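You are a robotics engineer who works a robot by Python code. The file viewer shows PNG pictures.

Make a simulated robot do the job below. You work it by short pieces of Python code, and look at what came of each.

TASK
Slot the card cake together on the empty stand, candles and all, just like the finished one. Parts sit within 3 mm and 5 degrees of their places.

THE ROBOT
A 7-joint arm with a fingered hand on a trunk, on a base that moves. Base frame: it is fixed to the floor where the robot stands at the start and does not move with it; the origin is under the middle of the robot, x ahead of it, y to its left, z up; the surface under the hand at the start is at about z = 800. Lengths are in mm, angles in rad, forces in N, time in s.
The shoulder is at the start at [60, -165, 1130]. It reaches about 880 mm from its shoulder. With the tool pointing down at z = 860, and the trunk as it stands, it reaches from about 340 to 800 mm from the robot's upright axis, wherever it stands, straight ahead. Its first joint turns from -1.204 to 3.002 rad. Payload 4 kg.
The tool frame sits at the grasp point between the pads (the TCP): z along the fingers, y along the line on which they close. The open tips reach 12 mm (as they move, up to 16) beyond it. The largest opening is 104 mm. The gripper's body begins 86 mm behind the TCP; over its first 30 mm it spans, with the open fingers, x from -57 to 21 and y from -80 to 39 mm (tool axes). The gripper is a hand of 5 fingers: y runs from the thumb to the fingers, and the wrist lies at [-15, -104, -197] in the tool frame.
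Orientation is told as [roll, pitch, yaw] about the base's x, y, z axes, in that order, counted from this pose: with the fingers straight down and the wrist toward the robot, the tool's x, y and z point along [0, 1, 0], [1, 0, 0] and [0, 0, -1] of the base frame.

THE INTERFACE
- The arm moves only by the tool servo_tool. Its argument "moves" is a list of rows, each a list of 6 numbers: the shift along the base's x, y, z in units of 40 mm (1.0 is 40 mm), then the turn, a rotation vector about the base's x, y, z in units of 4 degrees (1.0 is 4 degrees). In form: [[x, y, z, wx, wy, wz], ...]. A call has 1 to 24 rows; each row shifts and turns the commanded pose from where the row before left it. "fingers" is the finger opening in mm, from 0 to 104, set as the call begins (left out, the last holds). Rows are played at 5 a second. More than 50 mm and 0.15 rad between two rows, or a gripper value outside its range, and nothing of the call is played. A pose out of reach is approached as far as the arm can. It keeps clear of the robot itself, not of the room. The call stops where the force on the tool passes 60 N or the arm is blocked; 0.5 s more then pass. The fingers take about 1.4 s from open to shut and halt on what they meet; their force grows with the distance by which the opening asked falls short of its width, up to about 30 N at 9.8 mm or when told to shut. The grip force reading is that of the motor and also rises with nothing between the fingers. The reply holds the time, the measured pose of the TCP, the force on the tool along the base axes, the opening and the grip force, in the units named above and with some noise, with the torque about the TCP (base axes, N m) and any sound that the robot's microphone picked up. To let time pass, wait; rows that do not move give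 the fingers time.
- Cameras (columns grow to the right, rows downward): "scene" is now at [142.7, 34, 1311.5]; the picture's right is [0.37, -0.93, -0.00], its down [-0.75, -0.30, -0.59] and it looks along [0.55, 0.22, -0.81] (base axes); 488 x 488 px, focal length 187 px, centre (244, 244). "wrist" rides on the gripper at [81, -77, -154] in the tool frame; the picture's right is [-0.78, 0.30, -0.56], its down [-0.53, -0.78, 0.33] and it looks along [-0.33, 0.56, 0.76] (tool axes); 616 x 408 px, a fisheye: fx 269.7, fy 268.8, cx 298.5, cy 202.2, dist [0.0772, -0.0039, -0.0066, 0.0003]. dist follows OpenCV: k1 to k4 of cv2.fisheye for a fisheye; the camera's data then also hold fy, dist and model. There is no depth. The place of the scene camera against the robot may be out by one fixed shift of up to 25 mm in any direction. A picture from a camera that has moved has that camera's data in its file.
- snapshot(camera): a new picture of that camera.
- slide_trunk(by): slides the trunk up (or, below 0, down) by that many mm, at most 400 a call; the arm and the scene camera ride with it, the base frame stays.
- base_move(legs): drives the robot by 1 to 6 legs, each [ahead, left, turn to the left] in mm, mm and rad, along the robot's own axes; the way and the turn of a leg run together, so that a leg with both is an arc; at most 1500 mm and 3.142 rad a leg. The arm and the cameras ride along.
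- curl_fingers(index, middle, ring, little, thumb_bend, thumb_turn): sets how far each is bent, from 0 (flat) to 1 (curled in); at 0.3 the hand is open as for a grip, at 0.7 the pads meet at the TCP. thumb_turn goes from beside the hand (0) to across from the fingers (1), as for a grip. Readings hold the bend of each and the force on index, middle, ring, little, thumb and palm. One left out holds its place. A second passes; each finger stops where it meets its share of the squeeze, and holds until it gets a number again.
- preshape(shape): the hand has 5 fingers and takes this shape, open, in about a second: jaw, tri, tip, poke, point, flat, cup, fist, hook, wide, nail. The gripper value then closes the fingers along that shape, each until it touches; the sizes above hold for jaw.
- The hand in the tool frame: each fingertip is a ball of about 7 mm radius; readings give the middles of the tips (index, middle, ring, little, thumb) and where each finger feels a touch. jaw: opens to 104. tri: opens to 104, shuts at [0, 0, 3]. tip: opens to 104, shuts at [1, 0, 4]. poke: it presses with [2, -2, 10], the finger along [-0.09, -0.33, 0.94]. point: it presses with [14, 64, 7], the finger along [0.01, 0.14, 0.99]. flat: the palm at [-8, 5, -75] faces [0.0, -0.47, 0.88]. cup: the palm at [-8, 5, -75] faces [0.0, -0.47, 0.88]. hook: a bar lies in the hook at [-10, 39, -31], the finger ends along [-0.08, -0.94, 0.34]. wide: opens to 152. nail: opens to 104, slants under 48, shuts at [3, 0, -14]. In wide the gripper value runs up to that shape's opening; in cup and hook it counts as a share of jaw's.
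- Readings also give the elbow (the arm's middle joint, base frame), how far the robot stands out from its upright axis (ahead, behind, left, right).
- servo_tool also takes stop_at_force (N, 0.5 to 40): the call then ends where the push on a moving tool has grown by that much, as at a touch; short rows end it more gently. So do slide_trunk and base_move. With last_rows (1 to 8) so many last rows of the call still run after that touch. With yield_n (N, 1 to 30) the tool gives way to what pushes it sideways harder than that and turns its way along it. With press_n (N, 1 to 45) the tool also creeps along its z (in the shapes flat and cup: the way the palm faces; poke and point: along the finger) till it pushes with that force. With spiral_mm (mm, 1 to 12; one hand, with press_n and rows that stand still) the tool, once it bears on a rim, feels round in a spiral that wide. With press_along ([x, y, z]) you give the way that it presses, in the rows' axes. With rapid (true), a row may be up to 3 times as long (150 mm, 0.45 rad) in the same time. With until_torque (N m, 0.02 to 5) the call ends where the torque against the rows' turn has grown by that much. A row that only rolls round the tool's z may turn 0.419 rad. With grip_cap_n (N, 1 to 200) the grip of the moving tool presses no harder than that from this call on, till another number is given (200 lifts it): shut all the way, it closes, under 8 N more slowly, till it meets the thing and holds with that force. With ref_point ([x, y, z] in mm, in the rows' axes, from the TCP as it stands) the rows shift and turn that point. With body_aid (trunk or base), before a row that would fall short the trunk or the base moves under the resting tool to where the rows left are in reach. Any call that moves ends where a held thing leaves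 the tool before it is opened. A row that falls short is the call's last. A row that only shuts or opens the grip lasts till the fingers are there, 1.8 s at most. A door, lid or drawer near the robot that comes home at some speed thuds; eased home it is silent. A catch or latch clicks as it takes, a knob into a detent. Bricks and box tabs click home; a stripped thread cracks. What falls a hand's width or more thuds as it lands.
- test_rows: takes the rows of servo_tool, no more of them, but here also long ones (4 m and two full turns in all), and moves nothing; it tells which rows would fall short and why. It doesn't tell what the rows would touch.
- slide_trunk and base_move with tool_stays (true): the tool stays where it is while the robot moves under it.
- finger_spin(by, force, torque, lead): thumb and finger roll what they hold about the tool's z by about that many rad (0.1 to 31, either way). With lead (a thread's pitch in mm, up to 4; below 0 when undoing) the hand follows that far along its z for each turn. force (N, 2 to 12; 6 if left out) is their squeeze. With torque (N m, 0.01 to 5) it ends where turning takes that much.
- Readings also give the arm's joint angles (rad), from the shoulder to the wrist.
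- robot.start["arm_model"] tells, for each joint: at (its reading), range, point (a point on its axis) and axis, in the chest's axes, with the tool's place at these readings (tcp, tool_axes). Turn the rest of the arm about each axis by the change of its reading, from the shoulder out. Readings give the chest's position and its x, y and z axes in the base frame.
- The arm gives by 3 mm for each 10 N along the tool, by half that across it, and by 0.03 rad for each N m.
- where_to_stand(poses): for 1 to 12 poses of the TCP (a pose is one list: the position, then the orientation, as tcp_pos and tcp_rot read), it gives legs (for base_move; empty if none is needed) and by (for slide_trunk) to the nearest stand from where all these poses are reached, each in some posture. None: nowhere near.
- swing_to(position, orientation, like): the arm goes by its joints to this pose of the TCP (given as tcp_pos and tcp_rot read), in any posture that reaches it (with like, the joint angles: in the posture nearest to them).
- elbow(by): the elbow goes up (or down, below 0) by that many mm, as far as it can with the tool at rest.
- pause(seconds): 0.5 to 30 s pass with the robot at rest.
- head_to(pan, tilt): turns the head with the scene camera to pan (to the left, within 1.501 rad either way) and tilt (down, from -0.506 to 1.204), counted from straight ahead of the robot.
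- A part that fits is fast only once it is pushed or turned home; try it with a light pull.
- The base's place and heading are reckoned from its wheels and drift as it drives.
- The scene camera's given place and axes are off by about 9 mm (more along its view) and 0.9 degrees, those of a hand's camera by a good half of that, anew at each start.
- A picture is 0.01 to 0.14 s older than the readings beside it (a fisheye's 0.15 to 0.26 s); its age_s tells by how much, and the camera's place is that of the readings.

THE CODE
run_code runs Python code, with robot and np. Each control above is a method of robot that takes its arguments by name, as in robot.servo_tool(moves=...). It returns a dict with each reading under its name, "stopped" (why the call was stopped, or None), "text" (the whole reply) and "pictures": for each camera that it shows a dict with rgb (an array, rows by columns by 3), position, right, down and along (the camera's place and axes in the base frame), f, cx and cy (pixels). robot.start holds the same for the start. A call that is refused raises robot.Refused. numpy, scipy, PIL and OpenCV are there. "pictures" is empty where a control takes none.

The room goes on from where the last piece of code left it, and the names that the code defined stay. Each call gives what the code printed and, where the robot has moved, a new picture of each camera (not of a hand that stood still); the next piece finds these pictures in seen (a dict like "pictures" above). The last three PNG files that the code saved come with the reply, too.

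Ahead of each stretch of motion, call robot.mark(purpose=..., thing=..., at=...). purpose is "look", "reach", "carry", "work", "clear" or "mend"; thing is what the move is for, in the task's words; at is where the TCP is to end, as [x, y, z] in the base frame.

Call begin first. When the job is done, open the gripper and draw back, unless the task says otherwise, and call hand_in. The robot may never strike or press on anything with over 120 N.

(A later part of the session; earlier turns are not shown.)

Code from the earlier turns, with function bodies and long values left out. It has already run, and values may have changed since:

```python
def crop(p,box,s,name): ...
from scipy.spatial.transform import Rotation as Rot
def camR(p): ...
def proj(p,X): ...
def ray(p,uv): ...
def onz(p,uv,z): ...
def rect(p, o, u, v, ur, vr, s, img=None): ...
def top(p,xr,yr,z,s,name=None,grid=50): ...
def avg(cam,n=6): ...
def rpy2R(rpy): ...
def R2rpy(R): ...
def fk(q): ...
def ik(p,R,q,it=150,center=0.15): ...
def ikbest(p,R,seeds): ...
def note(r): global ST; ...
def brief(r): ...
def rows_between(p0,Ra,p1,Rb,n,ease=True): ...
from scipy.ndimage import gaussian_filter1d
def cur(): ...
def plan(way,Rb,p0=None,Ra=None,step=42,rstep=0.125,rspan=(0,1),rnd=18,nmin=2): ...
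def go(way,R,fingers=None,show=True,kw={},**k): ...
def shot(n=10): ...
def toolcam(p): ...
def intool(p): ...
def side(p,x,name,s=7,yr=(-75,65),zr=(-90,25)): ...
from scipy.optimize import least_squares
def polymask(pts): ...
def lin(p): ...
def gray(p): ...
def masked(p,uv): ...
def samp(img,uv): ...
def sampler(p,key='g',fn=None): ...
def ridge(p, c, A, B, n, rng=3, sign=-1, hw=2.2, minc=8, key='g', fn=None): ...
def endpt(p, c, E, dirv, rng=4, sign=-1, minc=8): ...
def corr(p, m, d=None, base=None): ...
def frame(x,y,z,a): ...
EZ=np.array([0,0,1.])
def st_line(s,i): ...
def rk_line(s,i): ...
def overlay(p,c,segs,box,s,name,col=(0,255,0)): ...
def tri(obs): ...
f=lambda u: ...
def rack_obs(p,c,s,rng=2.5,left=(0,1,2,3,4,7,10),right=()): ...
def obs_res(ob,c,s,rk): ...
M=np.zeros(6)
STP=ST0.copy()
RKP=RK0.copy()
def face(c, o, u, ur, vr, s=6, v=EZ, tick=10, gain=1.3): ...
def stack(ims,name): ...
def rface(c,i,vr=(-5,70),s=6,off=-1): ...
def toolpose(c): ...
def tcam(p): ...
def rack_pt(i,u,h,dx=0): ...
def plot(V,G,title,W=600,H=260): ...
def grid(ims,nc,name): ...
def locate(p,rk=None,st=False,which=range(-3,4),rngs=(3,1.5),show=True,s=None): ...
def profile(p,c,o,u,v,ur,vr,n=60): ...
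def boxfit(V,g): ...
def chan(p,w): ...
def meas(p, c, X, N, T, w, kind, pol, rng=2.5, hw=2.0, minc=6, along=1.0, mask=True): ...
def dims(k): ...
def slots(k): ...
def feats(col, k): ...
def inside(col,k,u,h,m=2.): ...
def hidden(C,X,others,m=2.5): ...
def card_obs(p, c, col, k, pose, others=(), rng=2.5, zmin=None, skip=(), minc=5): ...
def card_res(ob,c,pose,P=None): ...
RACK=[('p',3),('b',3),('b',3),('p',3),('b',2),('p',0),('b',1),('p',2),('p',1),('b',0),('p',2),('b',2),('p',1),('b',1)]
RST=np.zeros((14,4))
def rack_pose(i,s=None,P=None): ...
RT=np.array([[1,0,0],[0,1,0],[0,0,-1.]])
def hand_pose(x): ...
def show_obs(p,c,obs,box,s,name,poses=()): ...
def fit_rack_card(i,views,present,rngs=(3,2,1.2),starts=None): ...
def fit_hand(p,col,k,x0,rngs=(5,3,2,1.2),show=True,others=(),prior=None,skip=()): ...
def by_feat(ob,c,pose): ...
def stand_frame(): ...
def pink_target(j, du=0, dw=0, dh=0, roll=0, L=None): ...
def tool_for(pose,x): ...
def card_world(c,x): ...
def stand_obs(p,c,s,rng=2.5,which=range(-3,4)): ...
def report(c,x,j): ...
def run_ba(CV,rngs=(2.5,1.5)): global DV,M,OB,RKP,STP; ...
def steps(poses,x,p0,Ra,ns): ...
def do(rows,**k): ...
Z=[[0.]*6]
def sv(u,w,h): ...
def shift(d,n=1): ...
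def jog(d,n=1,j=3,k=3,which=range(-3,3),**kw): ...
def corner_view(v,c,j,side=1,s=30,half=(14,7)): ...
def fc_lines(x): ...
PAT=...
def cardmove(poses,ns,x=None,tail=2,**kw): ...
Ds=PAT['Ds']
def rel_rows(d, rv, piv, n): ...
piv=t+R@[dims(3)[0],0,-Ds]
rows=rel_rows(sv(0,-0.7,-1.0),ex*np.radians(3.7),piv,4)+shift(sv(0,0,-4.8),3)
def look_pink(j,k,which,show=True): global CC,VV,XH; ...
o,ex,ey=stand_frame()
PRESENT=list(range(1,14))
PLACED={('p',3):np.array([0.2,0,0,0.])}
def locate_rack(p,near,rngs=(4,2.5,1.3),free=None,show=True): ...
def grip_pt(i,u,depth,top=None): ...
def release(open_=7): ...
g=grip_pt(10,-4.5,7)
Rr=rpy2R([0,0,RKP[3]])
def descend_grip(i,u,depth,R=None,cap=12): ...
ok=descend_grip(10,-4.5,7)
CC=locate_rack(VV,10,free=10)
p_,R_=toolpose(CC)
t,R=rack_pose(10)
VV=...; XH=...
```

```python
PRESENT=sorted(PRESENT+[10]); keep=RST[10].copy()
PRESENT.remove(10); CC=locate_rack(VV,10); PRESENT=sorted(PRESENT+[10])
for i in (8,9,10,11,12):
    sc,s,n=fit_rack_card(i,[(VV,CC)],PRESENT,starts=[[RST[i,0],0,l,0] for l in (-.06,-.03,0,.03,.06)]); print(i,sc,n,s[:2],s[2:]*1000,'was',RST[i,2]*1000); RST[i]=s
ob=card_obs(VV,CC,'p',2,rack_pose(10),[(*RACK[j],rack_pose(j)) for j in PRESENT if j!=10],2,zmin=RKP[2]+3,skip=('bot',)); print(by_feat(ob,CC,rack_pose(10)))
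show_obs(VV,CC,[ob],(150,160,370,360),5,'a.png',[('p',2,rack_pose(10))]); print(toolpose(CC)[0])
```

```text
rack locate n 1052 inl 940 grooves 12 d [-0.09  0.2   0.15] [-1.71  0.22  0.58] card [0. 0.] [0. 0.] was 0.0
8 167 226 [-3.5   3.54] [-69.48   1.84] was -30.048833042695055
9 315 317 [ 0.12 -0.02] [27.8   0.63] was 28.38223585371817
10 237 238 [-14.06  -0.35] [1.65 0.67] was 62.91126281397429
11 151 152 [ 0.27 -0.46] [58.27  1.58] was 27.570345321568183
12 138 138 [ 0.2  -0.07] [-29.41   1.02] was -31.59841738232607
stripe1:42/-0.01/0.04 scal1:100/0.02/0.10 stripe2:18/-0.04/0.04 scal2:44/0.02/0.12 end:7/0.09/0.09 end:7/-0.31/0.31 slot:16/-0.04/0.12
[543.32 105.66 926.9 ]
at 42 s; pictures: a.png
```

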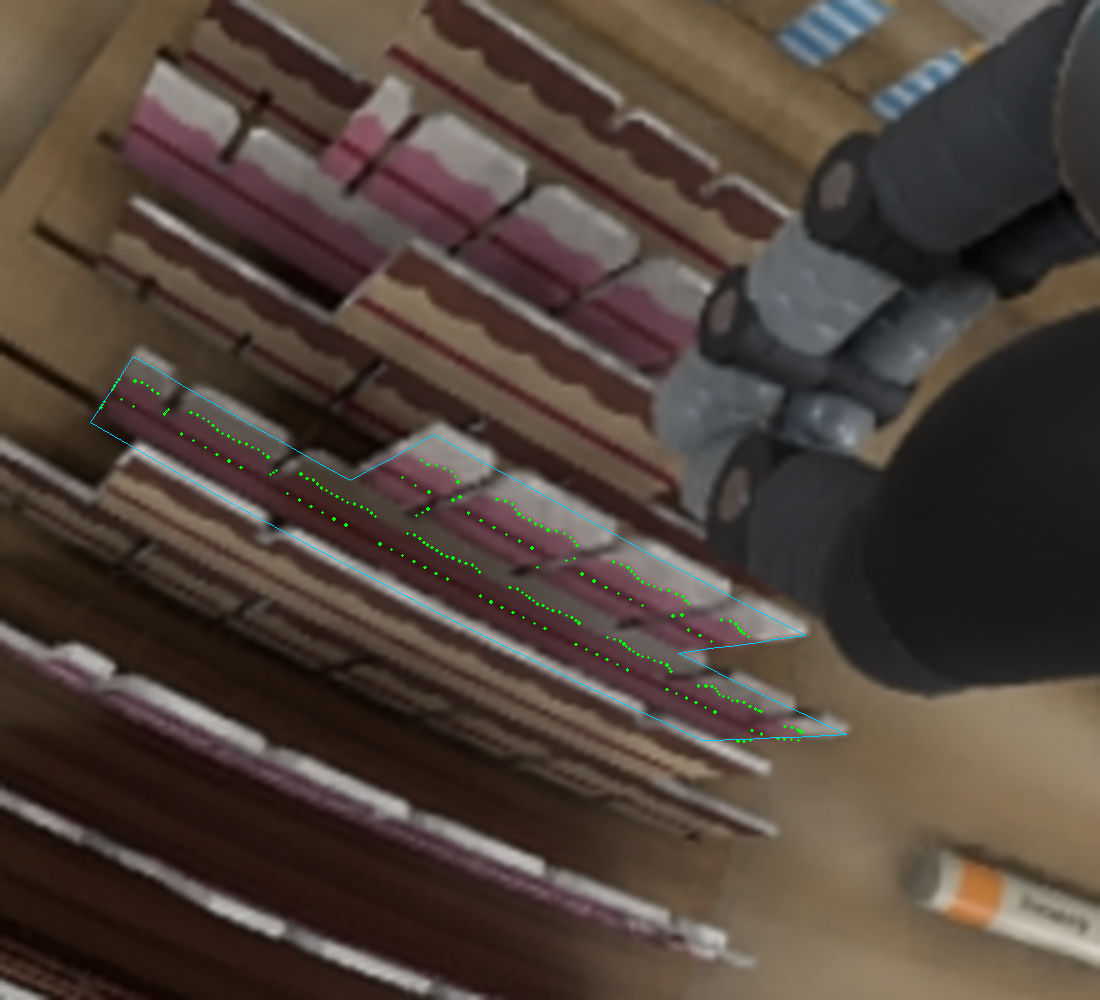

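```python
RST[8]=[0.05,0.13,-0.030,0.0016]
CH=list(toolpose(CC)); HIST=[]
def do(rows,show=True,**k):
    global CH
    r=note(robot.servo_tool(moves=[list(map(float,x)) for x in rows],**k))
    for x in rows: CH=[CH[0]+np.array(x[:3])*40,Rot.from_rotvec(np.radians(np.array(x[3:])*4)).as_matrix()@CH[1]]
    if r['stopped']: CH=[np.array(r['tcp_pos'],float),rpy2R(r['tcp_rot'])]
    if show:
        brief(r)
        if 'mean force' in r: print('   mean force',r['mean force'])
    return r
def plan(way,Rb,p0=None,Ra=None,step=42,rstep=0.125,rspan=(0,1),rnd=18,nmin=2,soft=True):
    if p0 is None: p0,Ra=CH
    pts=np.array([p0]+[np.array(w,float) for w in way]); seg=np.linalg.norm(np.diff(pts,axis=0),axis=1); L=max(seg.sum(),1e-6); s=np.r_[0,np.cumsum(seg+1e-9)]
    N=600; u=np.linspace(0,s[-1],N+1); C=np.stack([np.interp(u,s,pts[:,k]) for k in range(3)],1)
    if len(way)>1 and rnd>0:
        ext=np.vstack([2*C[0]-C[:0:-1],C,2*C[-1]-C[-2::-1]]); C=gaussian_filter1d(ext,rnd/L*N,axis=0)[N:2*N+1]
    w=Rot.from_matrix(Rb@Ra.T).as_rotvec(); f=np.clip((np.linspace(0,1,N+1)-rspan[0])/(rspan[1]-rspan[0]),0,1)
    cost=np.r_[0,np.cumsum(np.maximum(np.linalg.norm(np.diff(C,axis=0),axis=1)/step,np.diff(f)*np.linalg.norm(w)/rstep)+1e-9)]
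    head,tail=([0.25,0.65],[0.7,0.42,0.2,0.07]) if soft and step>25 else ([0.6],[0.5])
    if cost[-1]<sum(head)+sum(tail): v=np.array(head+tail if step>25 else [1.]*max(nmin,1))
    else: v=np.array(head+[1.]*min(24-len(head)-len(tail),int(np.ceil(cost[-1]-sum(head)-sum(tail))))+tail)
    t=np.r_[0,np.cumsum(v)]/v.sum(); n=len(v)
    ii=np.interp(t*cost[-1],cost,np.arange(N+1)); Pp=np.stack([np.interp(ii,np.arange(N+1),C[:,k]) for k in range(3)],1); ff=np.interp(ii,np.arange(N+1),f)
    return [list(map(float,np.r_[(Pp[i+1]-Pp[i])/40,np.degrees(w)*(ff[i+1]-ff[i])/4])) for i in range(n)]
def go(way,R,fingers=None,kw={},tail=0,**k):
    a=dict(kw)
    if fingers is not None: a['fingers']=fingers
    return do(plan(way,R,**k)+Z*tail,**a)
def fix(tag=''):
    p_,R_=toolpose(CC); e=p_-CH[0]; w=Rot.from_matrix(R_@CH[1].T).as_rotvec()*1000; HIST.append((tag,p_,e,w)); print(tag,'tool',p_,'actual-chain',e,w); return p_,R_
def in_hand(i):
    p_,R_=toolpose(CC); t,R=rack_pose(i); return np.r_[R_.T@(t-p_),Rot.from_matrix(R_.T@R@RT.T).as_rotvec()]
g=grip_pt(10,-4.5,7.5); Rr=rpy2R([0,0,RKP[3]])
robot.mark(purpose='mend',thing='pink card with short upper tier',at=list(map(float,g)))
r=go([g+[0,0,20],g],Rr,fingers=7,step=9,rnd=2,rspan=(0,0.4),kw=dict(stop_at_force=4))
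if not r['stopped']:
    r=do(Z*3,fingers=0,grip_cap_n=14); print(r['fingertips'][:2],r['fingertips'][4])
VV=shot(8); CC=locate_rack(VV,10,free=10); fix(); XH=in_hand(10); print(XH[:3],np.degrees(XH[3:]))
```

```text
t 43.4 stop None p [535.4, 102.2, 897.1] rot [0.0, 0.0, -0.051] F [0.3, -0.3, -0.5] T [0.02, 0.0, 0.01] w 6.5 g 0.0 ff [0.0, 0.1, 0.0, 0.0, 0.0, 0.0]
t 44.9 stop None p [535.5, 102.3, 897.1] rot [-0.001, 0.0, -0.051] F [0.2, 0.0, 0.0] T [-0.01, -0.02, -0.03] w 0.0 g 14.1 ff [6.4, 5.8, 0.0, 0.0, 12.2, 0.1]
   mean force [0.13, -0.07, -0.06]
[[9.0, 6.1, 4.0], [-9.4, 5.7, 3.4]] [-0.1, -5.9, 3.6]
rack locate n 1362 inl 1191 grooves 9 d [ 0.22 -0.11  1.44] [ 0.12  0.4  -0.41] card [-14.14   0.09] [20.81  1.55] was 1.6476779885893351
 tool [536.34 102.36 897.51] actual-chain [ 0.65 -0.75 -0.18] [-1.33 -2.2  -4.4 ]
[ 5.23 -1.29 80.92] [ 1.32  0.07 -0.34]
at 45 s; pictures: scene, wrist
```

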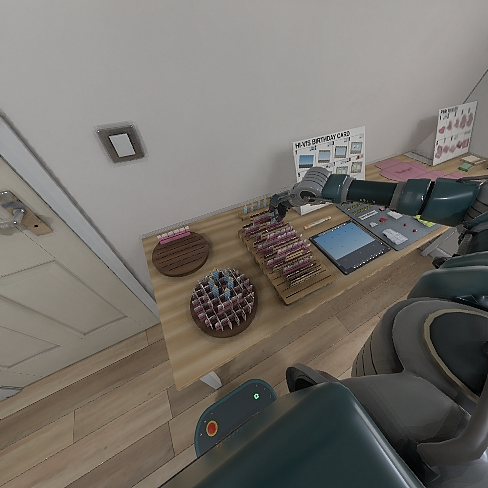

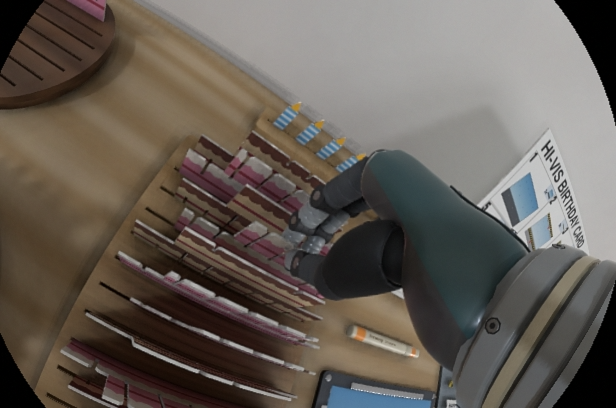

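```python
def lift_out(i,H=100,dy=10):
    o,ex,ey=frame(*RKP[:4]); t,R=rack_pose(i); hh=(PAT['H2'] if RACK[i][1]<3 else PAT['H1'])
    back=-ex*(RST[i,2]*hh+RST[i,1])*0.8
    rows=shift(back+[0,0,0.5])+shift([0,0,4])+shift([0,0,6])+shift([0,0,8])+shift([0,0,16])
    rest=H-34.5; rows+=shift([0,dy*0.3,rest*0.45])+shift([0,dy*0.4,rest*0.37])+shift([0,dy*0.3,rest*0.18])
    return rows
robot.mark(purpose='carry',thing='pink card with short upper tier',at=[680,450,915])
r=do(lift_out(10,105))
if not r['stopped']:
    PRESENT.remove(10)
    VV=shot(12); XH,ob,cov=fit_hand(VV,'p',2,XH,rngs=(7,5,3,2,1.2)); print(by_feat(ob,tcam(VV),hand_pose(XH)))
    show_obs(VV,tcam(VV),[ob],(150,160,370,360),5,'a.png',[('p',2,hand_pose(XH))])
```

```text
t 46.9 stop None p [534.1, 112.8, 1004.1] rot [-0.001, 0.0, -0.051] F [-0.4, -0.2, -0.3] T [0.0, 0.01, -0.02] w 0.0 g 13.6 ff [6.0, 6.1, 0.0, 0.1, 12.1, 0.0]
hand fit t [ 5.8  -2.56 80.12] deg [ 1.93  0.44 -1.18] sd [0.08 0.08 0.27] [0.04 0.11 0.04] n 249 inl 247 mad 0.036
stripe1:42/0.01/0.03 scal1:66/0.03/0.08 stripe2:9/-0.02/0.02 scal2:19/-0.03/0.13 end:12/0.00/0.07 end:8/-0.01/0.05 slot:18/0.03/0.06 bot:75/-0.01/0.04
at 47 s; pictures: scene, wrist, a.png
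```

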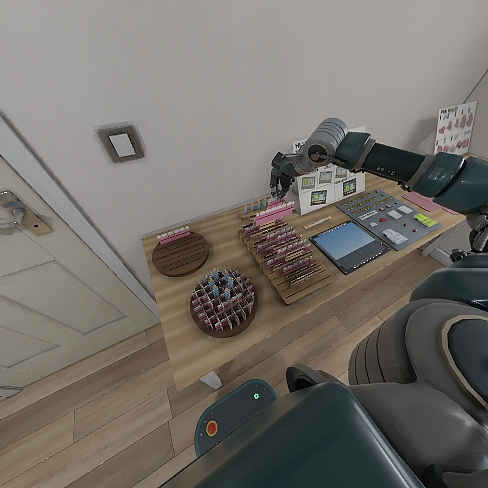

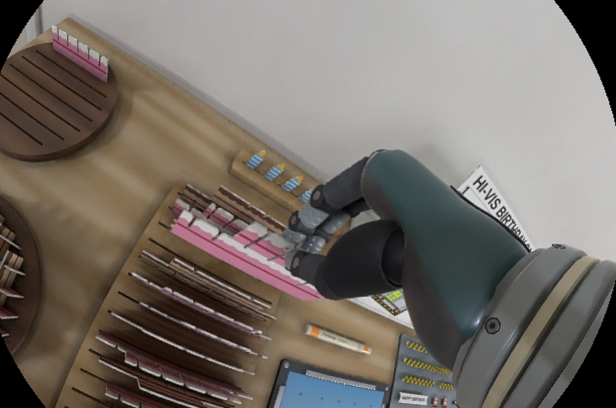

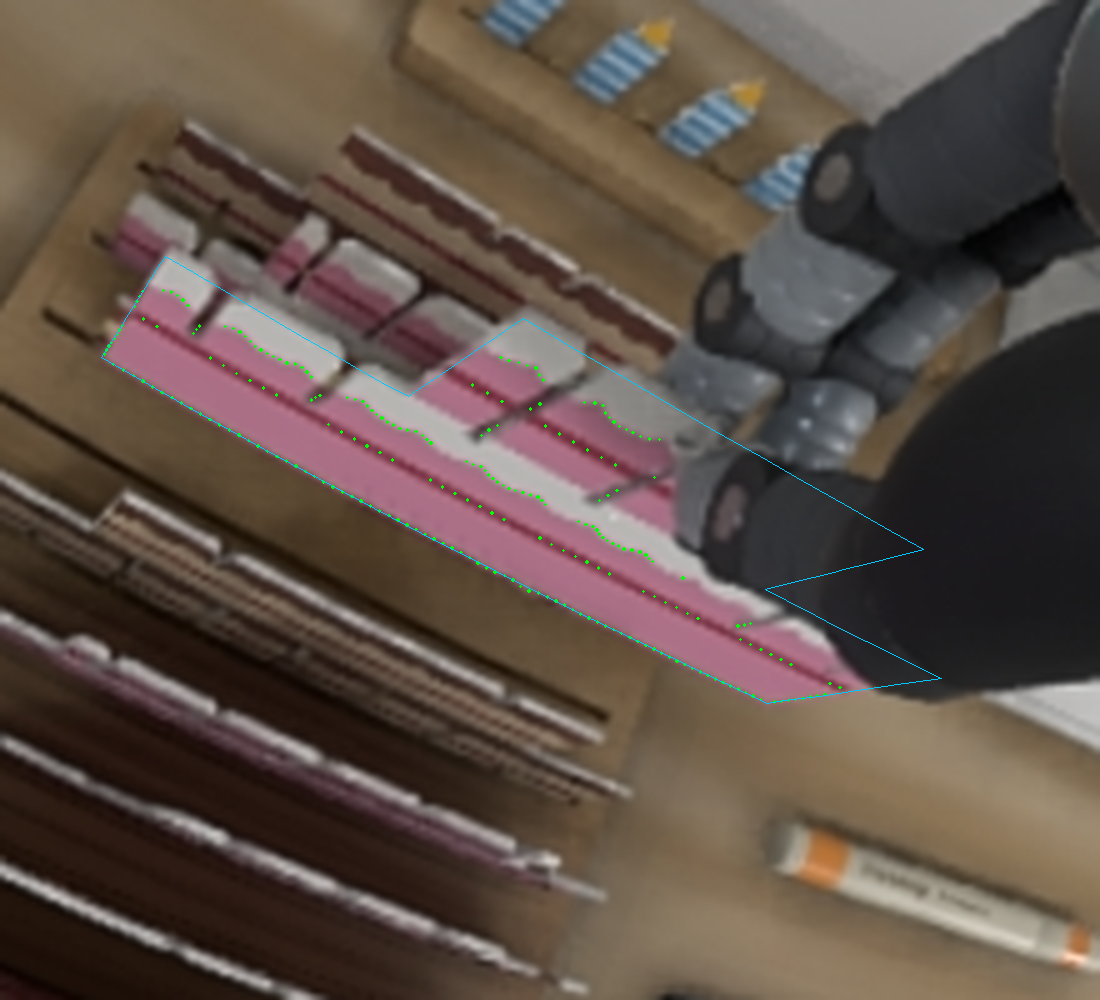

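```python
def placed_pose(col,j,s=None):
    s=PLACED[col,j] if s is None else s; o,ex,ey=stand_frame()
    if col=='p':
        R=Rot.from_rotvec(ey*s[2]+EZ*s[3]).as_matrix()@np.array([ey,ex,EZ]).T; b=o+ex*(22*j+s[1])+ey*s[0]-EZ*PAT['Ds']
        return b+R[:,2]*PAT['Ds'],R
    R=np.array([ex,-ey,EZ]).T; return o+ey*(22*j+s[1])+ex*s[0],R
def placed_list(skip=None): return [(col,abs(j),placed_pose(col,j)) for col,j in PLACED if (col,j)!=skip]
def look_pink(j,show=True,tag=''):
    global XH,CC,VV
    k=abs(j); VV=shot(12); VV['which']=range(-3,j); CC=locate(VV,st=True,show=show)
    XH,ob,cov=fit_hand(VV,'p',k,XH,rngs=(4,3,2,1.2),show=False,skip=('bot',)); t,R=card_world(CC,XH); L=dims(k)[0]
    if min((t+R@[s*L,0,-PAT['Ds']])[2] for s in (1,-1))>STP[2]-1.5: XH,ob,cov=fit_hand(VV,'p',k,XH,rngs=(2,1.2),show=show)
    else: XH,ob,cov=fit_hand(VV,'p',k,XH,rngs=(1.2,),show=show,skip=('bot',))
    VV['ob']=ob; fix(tag)
    return report(CC,XH,j)
def carry_pink(j,via,roll):
    pt,Rt=tool_for(pink_target(j,-1.5,-2.4,PAT['Ds']+10,roll),XH)
    r=go(via+[pt+sv(0,-12,45),pt],Rt,rspan=(0.1,0.8),rnd=14,tail=1)
    return look_pink(j,tag='hover')
Ds=PAT['Ds']; ROLL=np.radians(1.5)
out=carry_pink(2,[[580,290,1000]],ROLL)
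show_obs(VV,tcam(VV),[VV['ob']],(130,160,370,400),4.5,'a.png')
```

```text
t 50.1 stop None p [678.1, 446.9, 923.1] rot [-0.03, -0.038, -0.047] F [0.8, 0.9, 0.6] T [-0.03, 0.01, 0.04] w 0.0 g 13.8 ff [6.0, 6.1, 0.0, 0.0, 11.9, 0.1]
locate n 60 rms 0.11 d [ 1.49  0.76 -0.43] [-1.22 -0.19 -0.5 ]
hand fit t [ 5.71 -2.81 80.57] deg [ 2.44  0.47 -1.17] sd [0.08 0.08 0.27] [0.04 0.11 0.04] n 248 inl 248 mad 0.049
hover tool [677.96 446.44 923.7 ] actual-chain [-0.44  0.91  2.02] [ 4.85 -3.43 -4.11]
left corner (u,w,h) [-0.25 -2.54 12.  ]  right corner [-0.21 -3.21 15.14]  lean deg 0.33
at 50 s; pictures: scene, wrist, a.png
```

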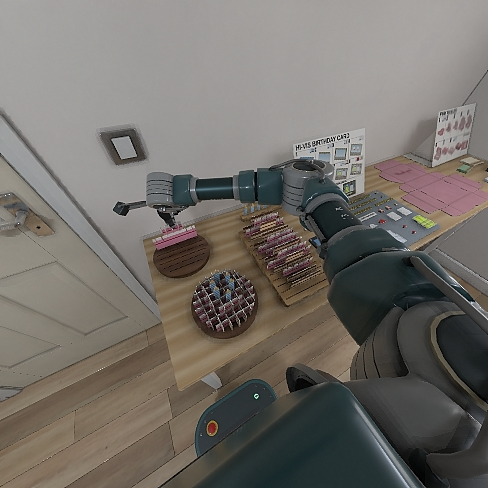

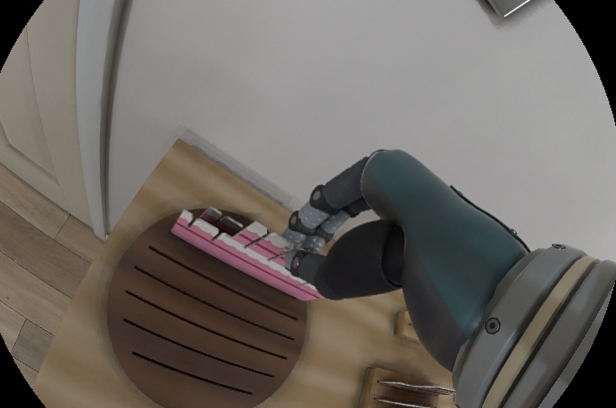

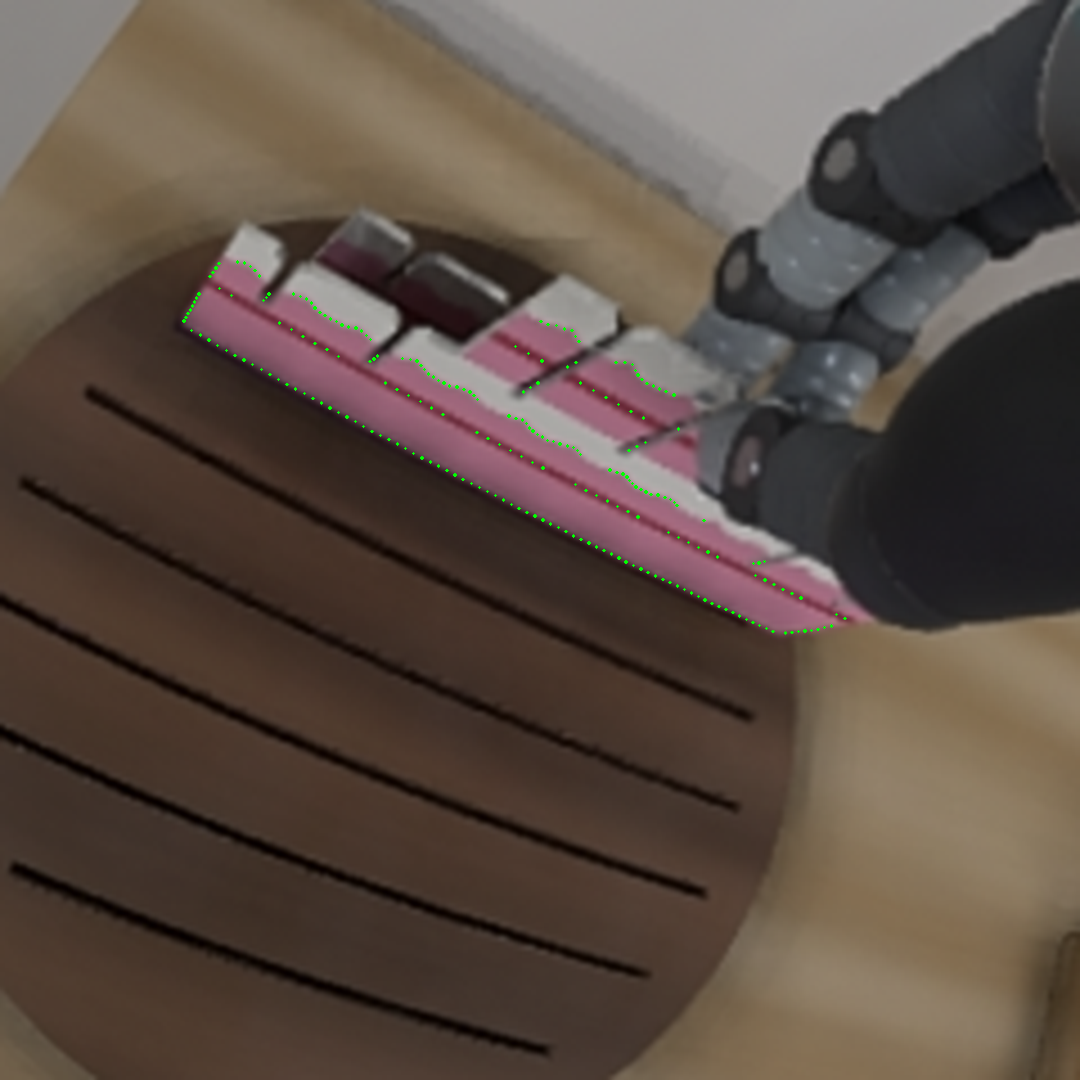

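```python
def corner_step(j,out,tu,tw,th,rollmm=None,yaw=True,n=3,tail=2,**kw):
    # bring the left corner to (tu,tw,th); optionally set the right corner's extra height and square the card to the groove
    Lc,Rc=out; L=dims(abs(j))[0]; o,ex,ey=stand_frame(); t,R=card_world(CC,XH); piv=t+R@[L,0,-PAT['Ds']]
    rv=np.zeros(3)
    if yaw: rv+=EZ*(Lc[1]-Rc[1])/(2*L)
    if rollmm is not None: rv+=ex*((Rc[2]-Lc[2])-rollmm)/(2*L)
    rows=rel_rows(sv(tu-Lc[0],tw-Lc[1],th-Lc[2]),rv,piv,n)
    return do(rows+Z*tail,**kw)
corner_step(2,out,-1.8,-0.55,2.6,rollmm=4)
out=look_pink(2,tag='near')
```

```text
t 51.2 stop None p [680.9, 446.6, 912.7] rot [-0.041, -0.04, -0.035] F [-0.3, 0.0, 0.3] T [-0.02, 0.03, -0.03] w 0.0 g 14.5 ff [5.9, 6.0, 0.0, 0.0, 11.9, 0.1]
   mean force [-0.18, 0.12, 0.05]
locate n 60 rms 0.10 d [2.2  0.75 0.93] [-0.58 -0.09 -0.66]
hand fit t [ 5.75 -2.84 80.52] deg [ 2.45  0.51 -1.21] sd [0.08 0.08 0.27] [0.04 0.11 0.04] n 248 inl 248 mad 0.053
near tool [680.45 444.71 913.31] actual-chain [-0.26  0.26  0.59] [ 0.87 -4.12  0.4 ]
left corner (u,w,h) [-2.77 -0.72  0.95]  right corner [-2.7   0.07  5.46]  lean deg 0.28
at 51 s; pictures: scene, wrist
```

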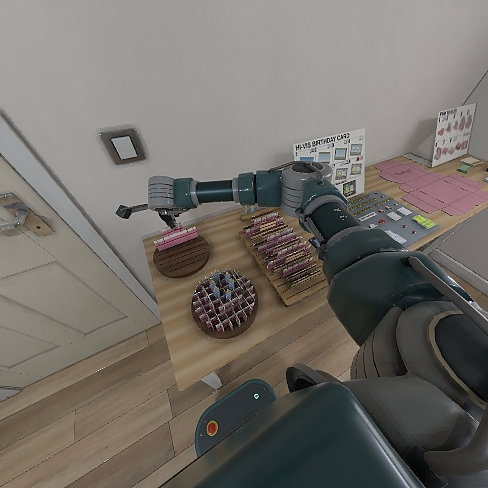

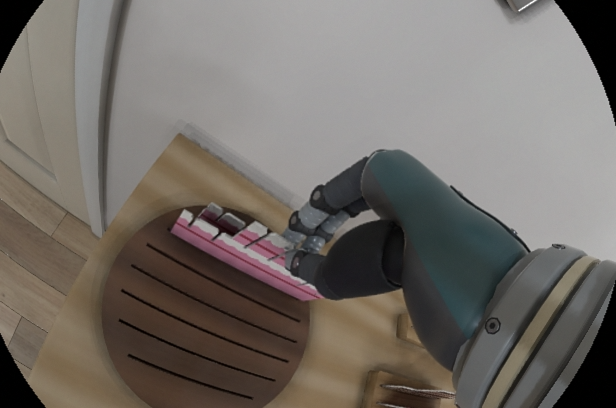

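```python
r=do(shift(sv(0,0.65,-0.4))+shift(sv(0,0.3,-1.0))+shift(sv(0,0.1,-1.8))+Z*2)
out=look_pink(2,tag='dip')
grid([corner_view(VV,CC,2,s=24),corner_view(VV,CC,2,-1,s=24)],2,'a.png')
```

```text
t 52.3 stop None p [681.8, 444.6, 910.9] rot [-0.041, -0.04, -0.035] F [0.5, 0.4, 0.1] T [0.01, -0.02, 0.01] w 0.0 g 14.4 ff [5.8, 6.0, 0.1, 0.0, 11.8, 0.1]
   mean force [-0.41, 0.31, -0.04]
locate n 60 rms 0.10 d [1.66 0.27 1.29] [ 1.25  0.77 -0.98]
hand fit t [ 5.9  -3.35 80.46] deg [ 2.75  0.59 -1.3 ] sd [0.07 0.08 0.26] [0.04 0.11 0.04] n 253 inl 253 mad 0.048
dip tool [681.74 443.91 910.66] actual-chain [-0.03 -0.52  1.14] [-0.24 -4.8  -0.13]
left corner (u,w,h) [-3.46  0.01 -1.64]  right corner [-3.4   0.94  2.82]  lean deg 0.54
at 52 s; pictures: scene, wrist, a.png
```

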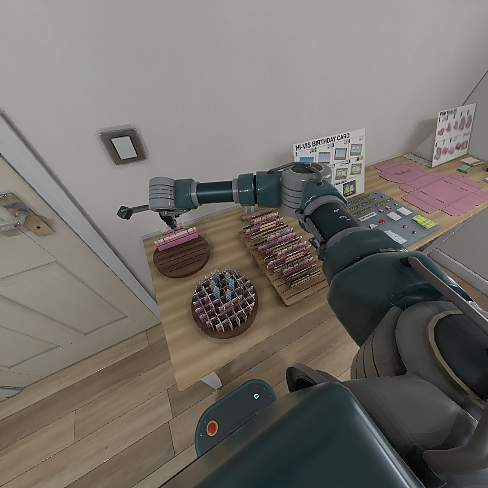

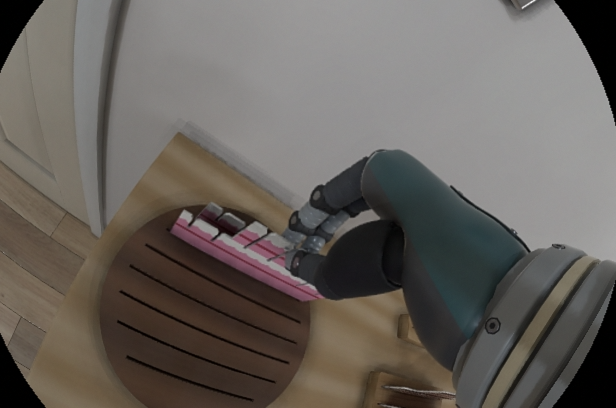

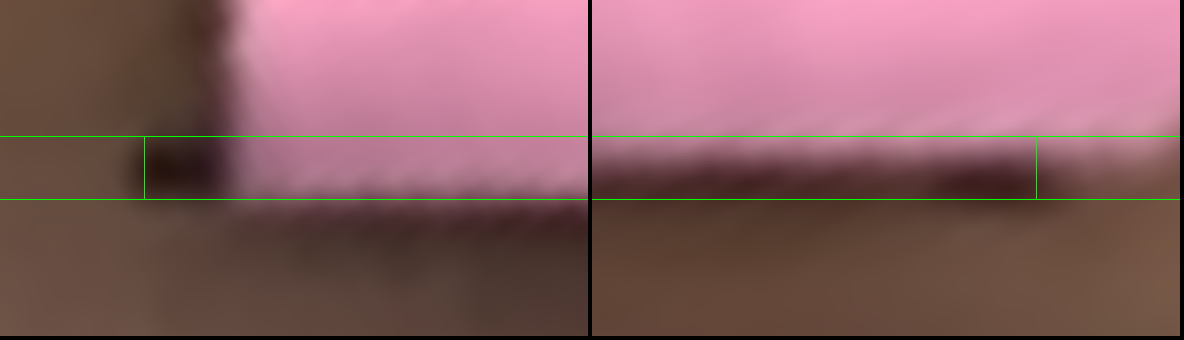

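```python
corner_step(2,out,0.4,0.0,-3.0,n=3)
out=look_pink(2,tag='slide')
```

```text
t 53.4 stop None p [681.9, 447.7, 908.4] rot [-0.038, -0.037, -0.047] F [-0.4, 0.2, -0.7] T [-0.04, -0.03, -0.02] w 0.0 g 13.5 ff [5.7, 6.2, 0.0, 0.1, 11.9, 0.0]
   mean force [-0.04, -0.36, -0.15]
locate n 60 rms 0.10 d [0.86 0.22 0.91] [ 0.48 -0.16 -0.16]
hand fit t [ 5.52 -3.52 80.34] deg [ 2.8   0.27 -1.41] sd [0.08 0.08 0.28] [0.06 0.11 0.04] n 174 inl 174 mad 0.034
slide tool [681.59 447.29 908.35] actual-chain [ 0.23 -1.01  0.18] [ 1.7  -5.1  -3.32]
left corner (u,w,h) [-0.33  0.21 -4.09]  right corner [-0.25  0.02  0.91]  lean deg 0.60
at 53 s; pictures: scene, wrist
```

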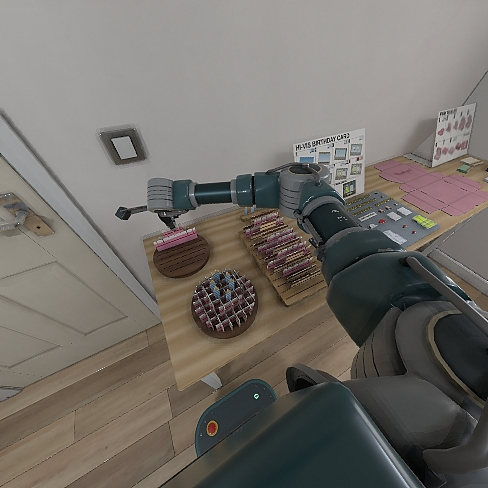

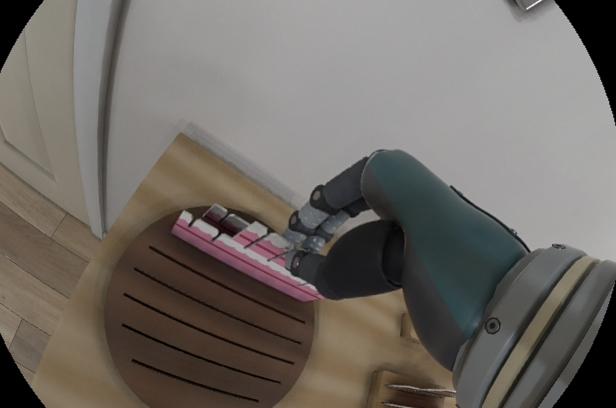

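```python
def seat(j,out,nudge):
    Lc,Rc=out; L=dims(abs(j))[0]; o,ex,ey=stand_frame(); t,R=card_world(CC,XH); piv=t+R@[L,0,-PAT['Ds']]
    d1=max(Rc[2],0)+1.8; lean=R[:,2]@ex; H=PAT['H2'] if abs(j)<3 else PAT['H1']
    rows=shift(sv(nudge,0,-0.1))+shift(sv(0.2,0,-d1),2)
    rows+=rel_rows(sv(-nudge*0.6,-lean*H*0.8,-PAT['Ds']-0.4-(Lc[2]-d1-0.1)),ex*(Rc[2]-Lc[2])/(2*L),piv,3)
    return do(rows+Z*2,stop_at_force=5)
seat(2,out,0.7); out=look_pink(2,tag='seat')
```

```text
t 55.2 stop None p [680.7, 445.6, 900.5] rot [-0.003, -0.037, -0.048] F [0.4, -1.6, 2.9] T [-0.01, 0.0, -0.01] w 0.0 g 14.0 ff [6.2, 6.5, 0.0, 0.1, 12.3, 0.0]
   mean force [0.28, -2.22, 2.62]
locate n 60 rms 0.10 d [1.58 0.82 0.96] [-0.29  0.03  0.79]
hand fit t [ 5.11 -2.5  80.22] deg [ 2.12  0.27 -1.47] sd [0.1  0.1  0.31] [0.07 0.13 0.05] n 166 inl 166 mad 0.034
seat tool [680.5  445.4  900.27] actual-chain [-0.1  -0.41  0.58] [ 4.17 -3.82 -3.85]
left corner (u,w,h) [ 0.52  0.13 -9.2 ]  right corner [ 0.52  0.02 -9.54]  lean deg -0.02
at 55 s; pictures: scene, wrist
```

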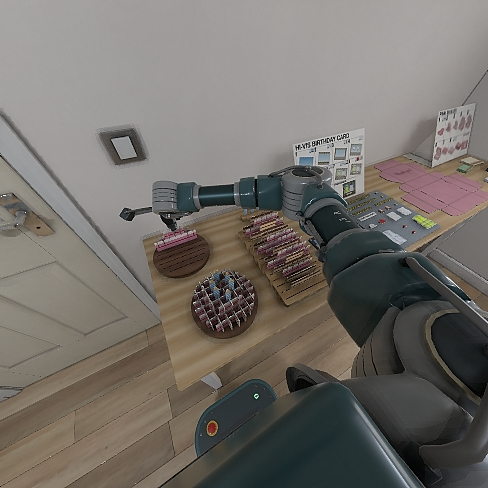

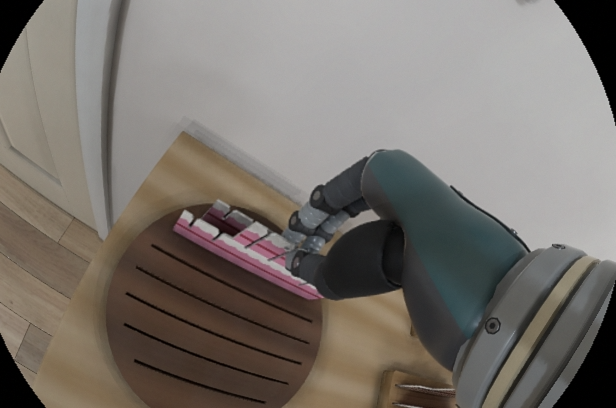

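```python
def fit_placed(key,views,rngs=(3,2,1.2),starts=(-.06,-.03,0,.03,.06),extra=()):
    col,j=key; best=None; oth=placed_list(key)+list(extra)
    for l in starts:
        s=np.array([PLACED[key][0],0,l,0.]); s0=s.copy(); s0[2]=0
        for rng in rngs:
            obs=[card_obs(p,c,col,abs(j),placed_pose(col,j,s),oth,rng,zmin=STP[2]+3,skip=('bot','end')) for p,c in views]
            F=lambda s:np.concatenate([card_res(ob,c,placed_pose(col,j,s))/0.25 for ob,(p,c) in zip(obs,views)]+[(s-s0)/[0.5,0.2,0.1,0.002]])
            so=least_squares(F,s,loss='cauchy',x_scale=[1,1,.02,.01]); s=so.x
        sc=(np.abs(so.fun)<1.2).sum()
        if best is None or sc>best[0]: best=(sc,s,len(so.fun))
    PLACED[key]=best[1]; print(key,'inl',best[0],'/',best[2],'shift',best[1][:2],'lean mrad %.0f'%(best[1][2]*1000)); return best
def grip_pt(i,u,depth,share=0.5):
    s=RST[i].copy(); s[1:3]*=share; t,R=rack_pose(i,s); H=PAT['H2'] if RACK[i][1]<3 else PAT['H1']
    return t+R@[u,0.5,H-depth]+EZ*3.6
def leave_and_hover(j,i,thing,nxt,open_=6,u=-4.5,depth=7.5,via=None,up=22):
    global VV,CC
    PLACED['p',j]=np.array([0.2,0,0,0.])
    robot.mark(purpose='clear',thing=thing,at=list(map(float,CH[0]+[0,0,25])))
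    do([[0.]*6],fingers=open_)
    g=grip_pt(i,u,depth); Rr=rpy2R([0,0,RKP[3]]); p0=CH[0].copy(); ax=-CH[1][:,2]
    do(shift([0,0,4])+shift([0,0,9])+shift([0,0,9]),show=False)
    VV=shot(8); VV['which']=range(-3,j); CC=locate(VV,st=True,show=False); fit_placed(('p',j),[(VV,CC)])
    if ('p',j+1) in PLACED and j<2: fit_placed(('p',j+1),[(VV,CC)])
    robot.mark(purpose='reach',thing=nxt,at=list(map(float,g)))
    go((via or [])+[g+[0,40,up+25],g+[0,0,up]],Rr,fingers=7 if abs(open_-7)>=3 else None,rspan=(0.05,0.8),rnd=12)
    VV=shot(10); CC=locate_rack(VV,i,free=i); fix('rack hover')
leave_and_hover(2,12,'pink card with short upper tier','pink card with long upper tier',open_=7,via=[[660,400,945]])
print(grip_pt(12,-4.5,7.5))
```

```text
t 56.5 stop None p [680.3, 447.7, 900.0] rot [-0.003, -0.037, -0.048] F [-1.1, -0.2, -0.1] T [0.01, 0.01, 0.02] w 6.5 g 0.0 ff [0.0, 0.1, 0.1, 0.1, 0.1, 0.0]
   mean force [0.19, -1.09, 1.05]
('p', 2) inl 190 / 195 shift [0.32 0.14] lean mrad 4
t 60.5 stop None p [585.8, 115.0, 920.3] rot [-0.001, -0.002, -0.047] F [-0.6, 0.3, 0.4] T [0.02, -0.02, 0.0] w 7.7 g 0.0 ff [0.1, 0.0, 0.0, 0.0, 0.0, 0.1]
rack locate n 898 inl 760 grooves 6 d [-29.27  -0.42  -7.25] [0.3  4.16 2.9 ] card [ 0.8  -0.03] [-27.57   2.2 ] was -29.412003565476276
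rack hover tool [583.57 117.83 922.93] actual-chain [0.84 2.55 3.23] [-31.61  -1.19  -9.92]
[582.87 115.87 897.69]
at 61 s; pictures: scene, wrist
```

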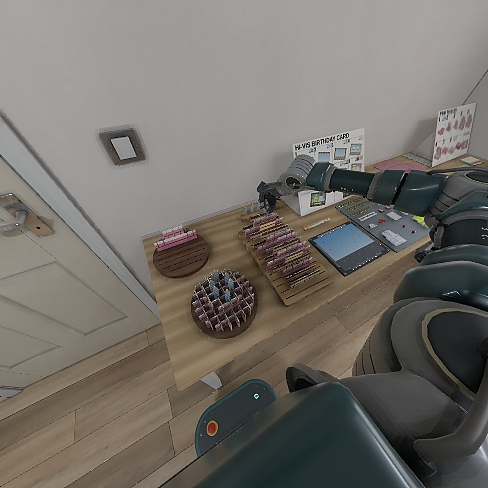

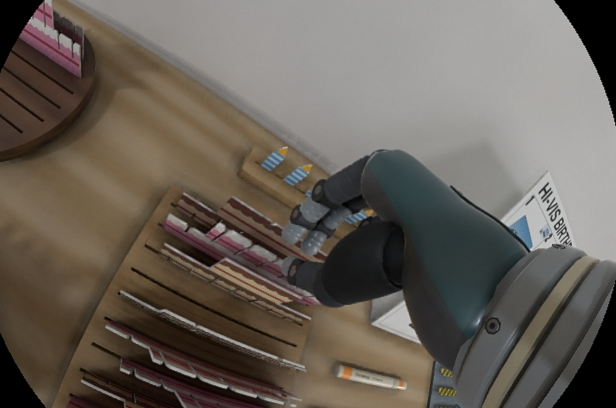

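```python
def rob(e,s=1.0): return np.sign(e)*s*np.sqrt(np.log1p((e/s)**2))
_co=card_obs
def card_obs(p,c,col,k,pose,others=(),rng=2.5,zmin=None,skip=(),minc=5):
    t,R=pose; dv=t+R[:,2]*45-c['position']; kk=(dv@R[:,1])/abs(dv@R[:,2])
    if kk<0.17: skip=tuple(skip)+('stripe1','stripe2','scal1','scal2','end','slot','bot')
    return _co(p,c,col,k,pose,others,rng,zmin,skip,minc)
def locate_rack(p,near,rngs=(4,2.5,1.3),free=None,show=True):
    d=np.zeros(6); use=[i for i in PRESENT if abs(i-near)<=6]; s=RST[free].copy() if free is not None else np.zeros(4); s0=s.copy()
    pose=lambda i,s:rack_pose(i,s if i==free else None)
    for rng in rngs:
        c=corr(p,M,d); obs={i:card_obs(p,c,*RACK[i],pose(i,s),[(*RACK[j],rack_pose(j)) for j in PRESENT if j!=i],rng,zmin=RKP[2]+3,skip=('bot','end')) for i in use}
        ob=[]; occ=[(*RACK[j],rack_pose(j)) for j in PRESENT]
        cand=rack_obs(p,c,RKP,min(rng,3),left=[i for i in range(14) if i not in PRESENT or RACK[i][1]>1],right=[i for i in range(14) if i not in PRESENT])
        for i in range(14):
            if i not in PRESENT: cand+=[('r',i,0.1+0.8*t,x,y,nx,ny,1.) for A_,B_ in [rk_line(RKP,i)] for t,x,y,nx,ny in ridge(p,c,A_*.9+B_*.1,A_*.1+B_*.9,8,rng=min(rng,3))]
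        for o_ in cand:
            A_,B_=rk_line(RKP,o_[1]); X=(A_+(B_-A_)*o_[2])[None]
            if not hidden(c['position'],X,occ,6)[0]: ob.append(o_)
        def F(x):
            c=corr(p,M,x[:6]); return np.concatenate([rob(card_res(obs[i],c,pose(i,x[6:]))/max(0.3,0.15*rng))*0.4 for i in use]+[rob(obs_res(ob,c,STP,RKP)/max(0.15,0.1*rng),1.5),x[:6]/([0.002]*3+[1.]*3),(x[6:]-s0)/[1,0.2,0.03,0.002]])
        so=least_squares(F,np.r_[d,s],x_scale=[.001]*3+[1]*3+[1,1,.01,.01],max_nfev=20); d,s=so.x[:6],so.x[6:]
    if show: print('rack locate n',len(so.fun),'inl',(np.abs(so.fun)<0.45).sum(),'grooves',len(ob),'d',d[:3]*1000,d[3:],'card',s[:2],s[2:]*1000,'was',s0[2]*1000)
    if free is not None: RST[free]=s
    return corr(p,M,d)
RST[12]=[0.2,-0.03,-0.030,0.001]; HIST.pop()
CC=locate_rack(VV,12,free=12); fix('rack hover'); print(grip_pt(12,-4.5,7.5))
show_obs(VV,CC,[],(120,150,380,400),4,'a.png',[(*RACK[i],rack_pose(i)) for i in (11,12)])
```

```text
rack locate n 660 inl 642 grooves 16 d [ 0.57 -3.79  1.55] [0.93 1.3  0.21] card [0.04 0.05] [-30.46   0.87] was -30.0
rack hover tool [584.21 114.96 920.19] actual-chain [ 1.48 -0.32  0.5 ] [-1.76 -4.52 -1.14]
[582.74 115.12 897.69]
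at 61 s; pictures: a.png
```

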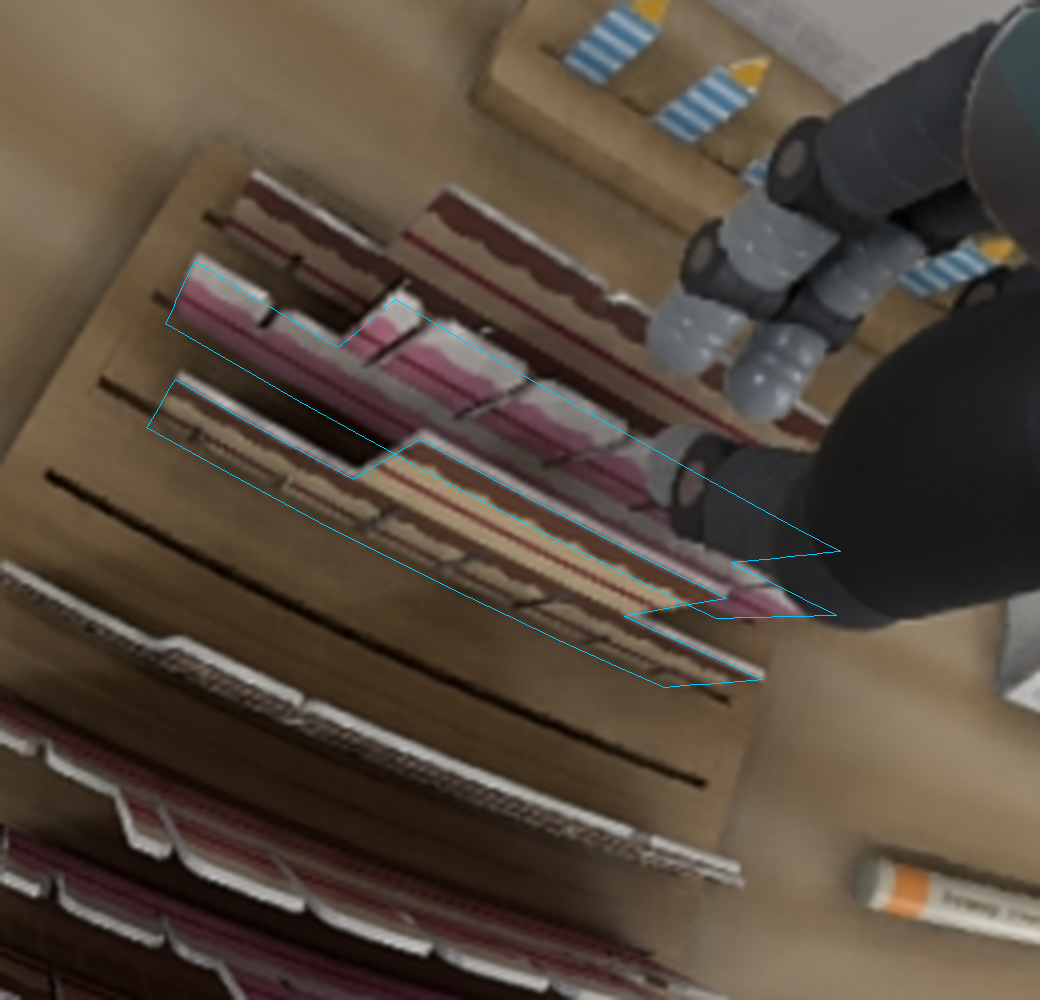

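```python
def pick(i,thing,dest,u=-4.5,depth=7.5,H=105,cap=14,R=None,dy=10,share=0.5):
    global VV,CC,XH
    g=grip_pt(i,u,depth,share); Rr=rpy2R([0,0,RKP[3]]) if R is None else R; e=HIST[-1][2]*[0.4,0.4,0]+[0,0,0.6]
    r=go([g-e+[0,0,depth+9],g-e],Rr,step=9,rnd=2,rspan=(0,0.4),kw=dict(stop_at_force=4))
    if r['stopped']: print('STOPPED'); return False
    r=do(Z*2,fingers=0,grip_cap_n=cap); print('   tips',r['fingertips'][:2],r['fingertips'][4])
    VV=shot(8); CC=locate_rack(VV,i,free=i); fix('grip'); XH=in_hand(i)
    if r['finger forces'][4]<2 or abs(RST[i,2])>0.055: print('CHECK GRIP'); return False
    robot.mark(purpose='carry',thing=thing,at=list(map(float,dest)))
    r=do(lift_out(i,H,dy))
    if r['stopped']: return False
    PRESENT.remove(i)
    VV=shot(10); XH,ob,cov=fit_hand(VV,*RACK[i],XH,rngs=(7,5,3,2,1.2)); VV['ob']=ob
    return cov[2,2]**.5<1.2
def dest_pink(j): return tool_for(pink_target(j),[0,0,81 if abs(j)<3 else 38,0,0,0.])[0] if False else pink_target(j)[0]+EZ*(81 if abs(j)<3 else 41)
if pick(12,'pink card with long upper tier',dest_pink(1)):
    out=carry_pink(1,[[600,290,1000]],np.radians(1.4))
show_obs(VV,tcam(VV),[VV.get('ob',[])],(130,160,370,400),4.5,'a.png')
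```

```text
t 61.9 stop None p [583.4, 114.3, 897.3] rot [-0.001, -0.002, -0.049] F [0.3, 0.6, 0.7] T [0.0, 0.01, -0.01] w 7.7 g 0.0 ff [0.1, 0.0, 0.0, 0.0, 0.0, 0.0]
t 63.0 stop None p [583.0, 113.7, 896.8] rot [-0.001, -0.004, -0.049] F [0.7, -0.3, 0.2] T [-0.03, 0.05, 0.0] w 0.4 g 14.2 ff [7.0, 5.5, 0.0, 0.0, 12.2, 0.0]
   mean force [-0.15, -0.06, 0.1]
   tips [[8.2, 6.5, 3.5], [-8.4, 5.0, 3.4]] [0.4, -6.0, 2.4]
rack locate n 491 inl 457 grooves 16 d [-0.17 -3.1   1.54] [-1.3   0.73 -1.35] card [0.18 0.  ] [-65.23   0.97] was -30.461257574367053
grip tool [582.93 113.71 896.71] actual-chain [ 0.78 -1.54 -0.39] [-2.25 -5.02 -1.51]
CHECK GRIP
at 63 s; pictures: scene, wrist, a.png
```

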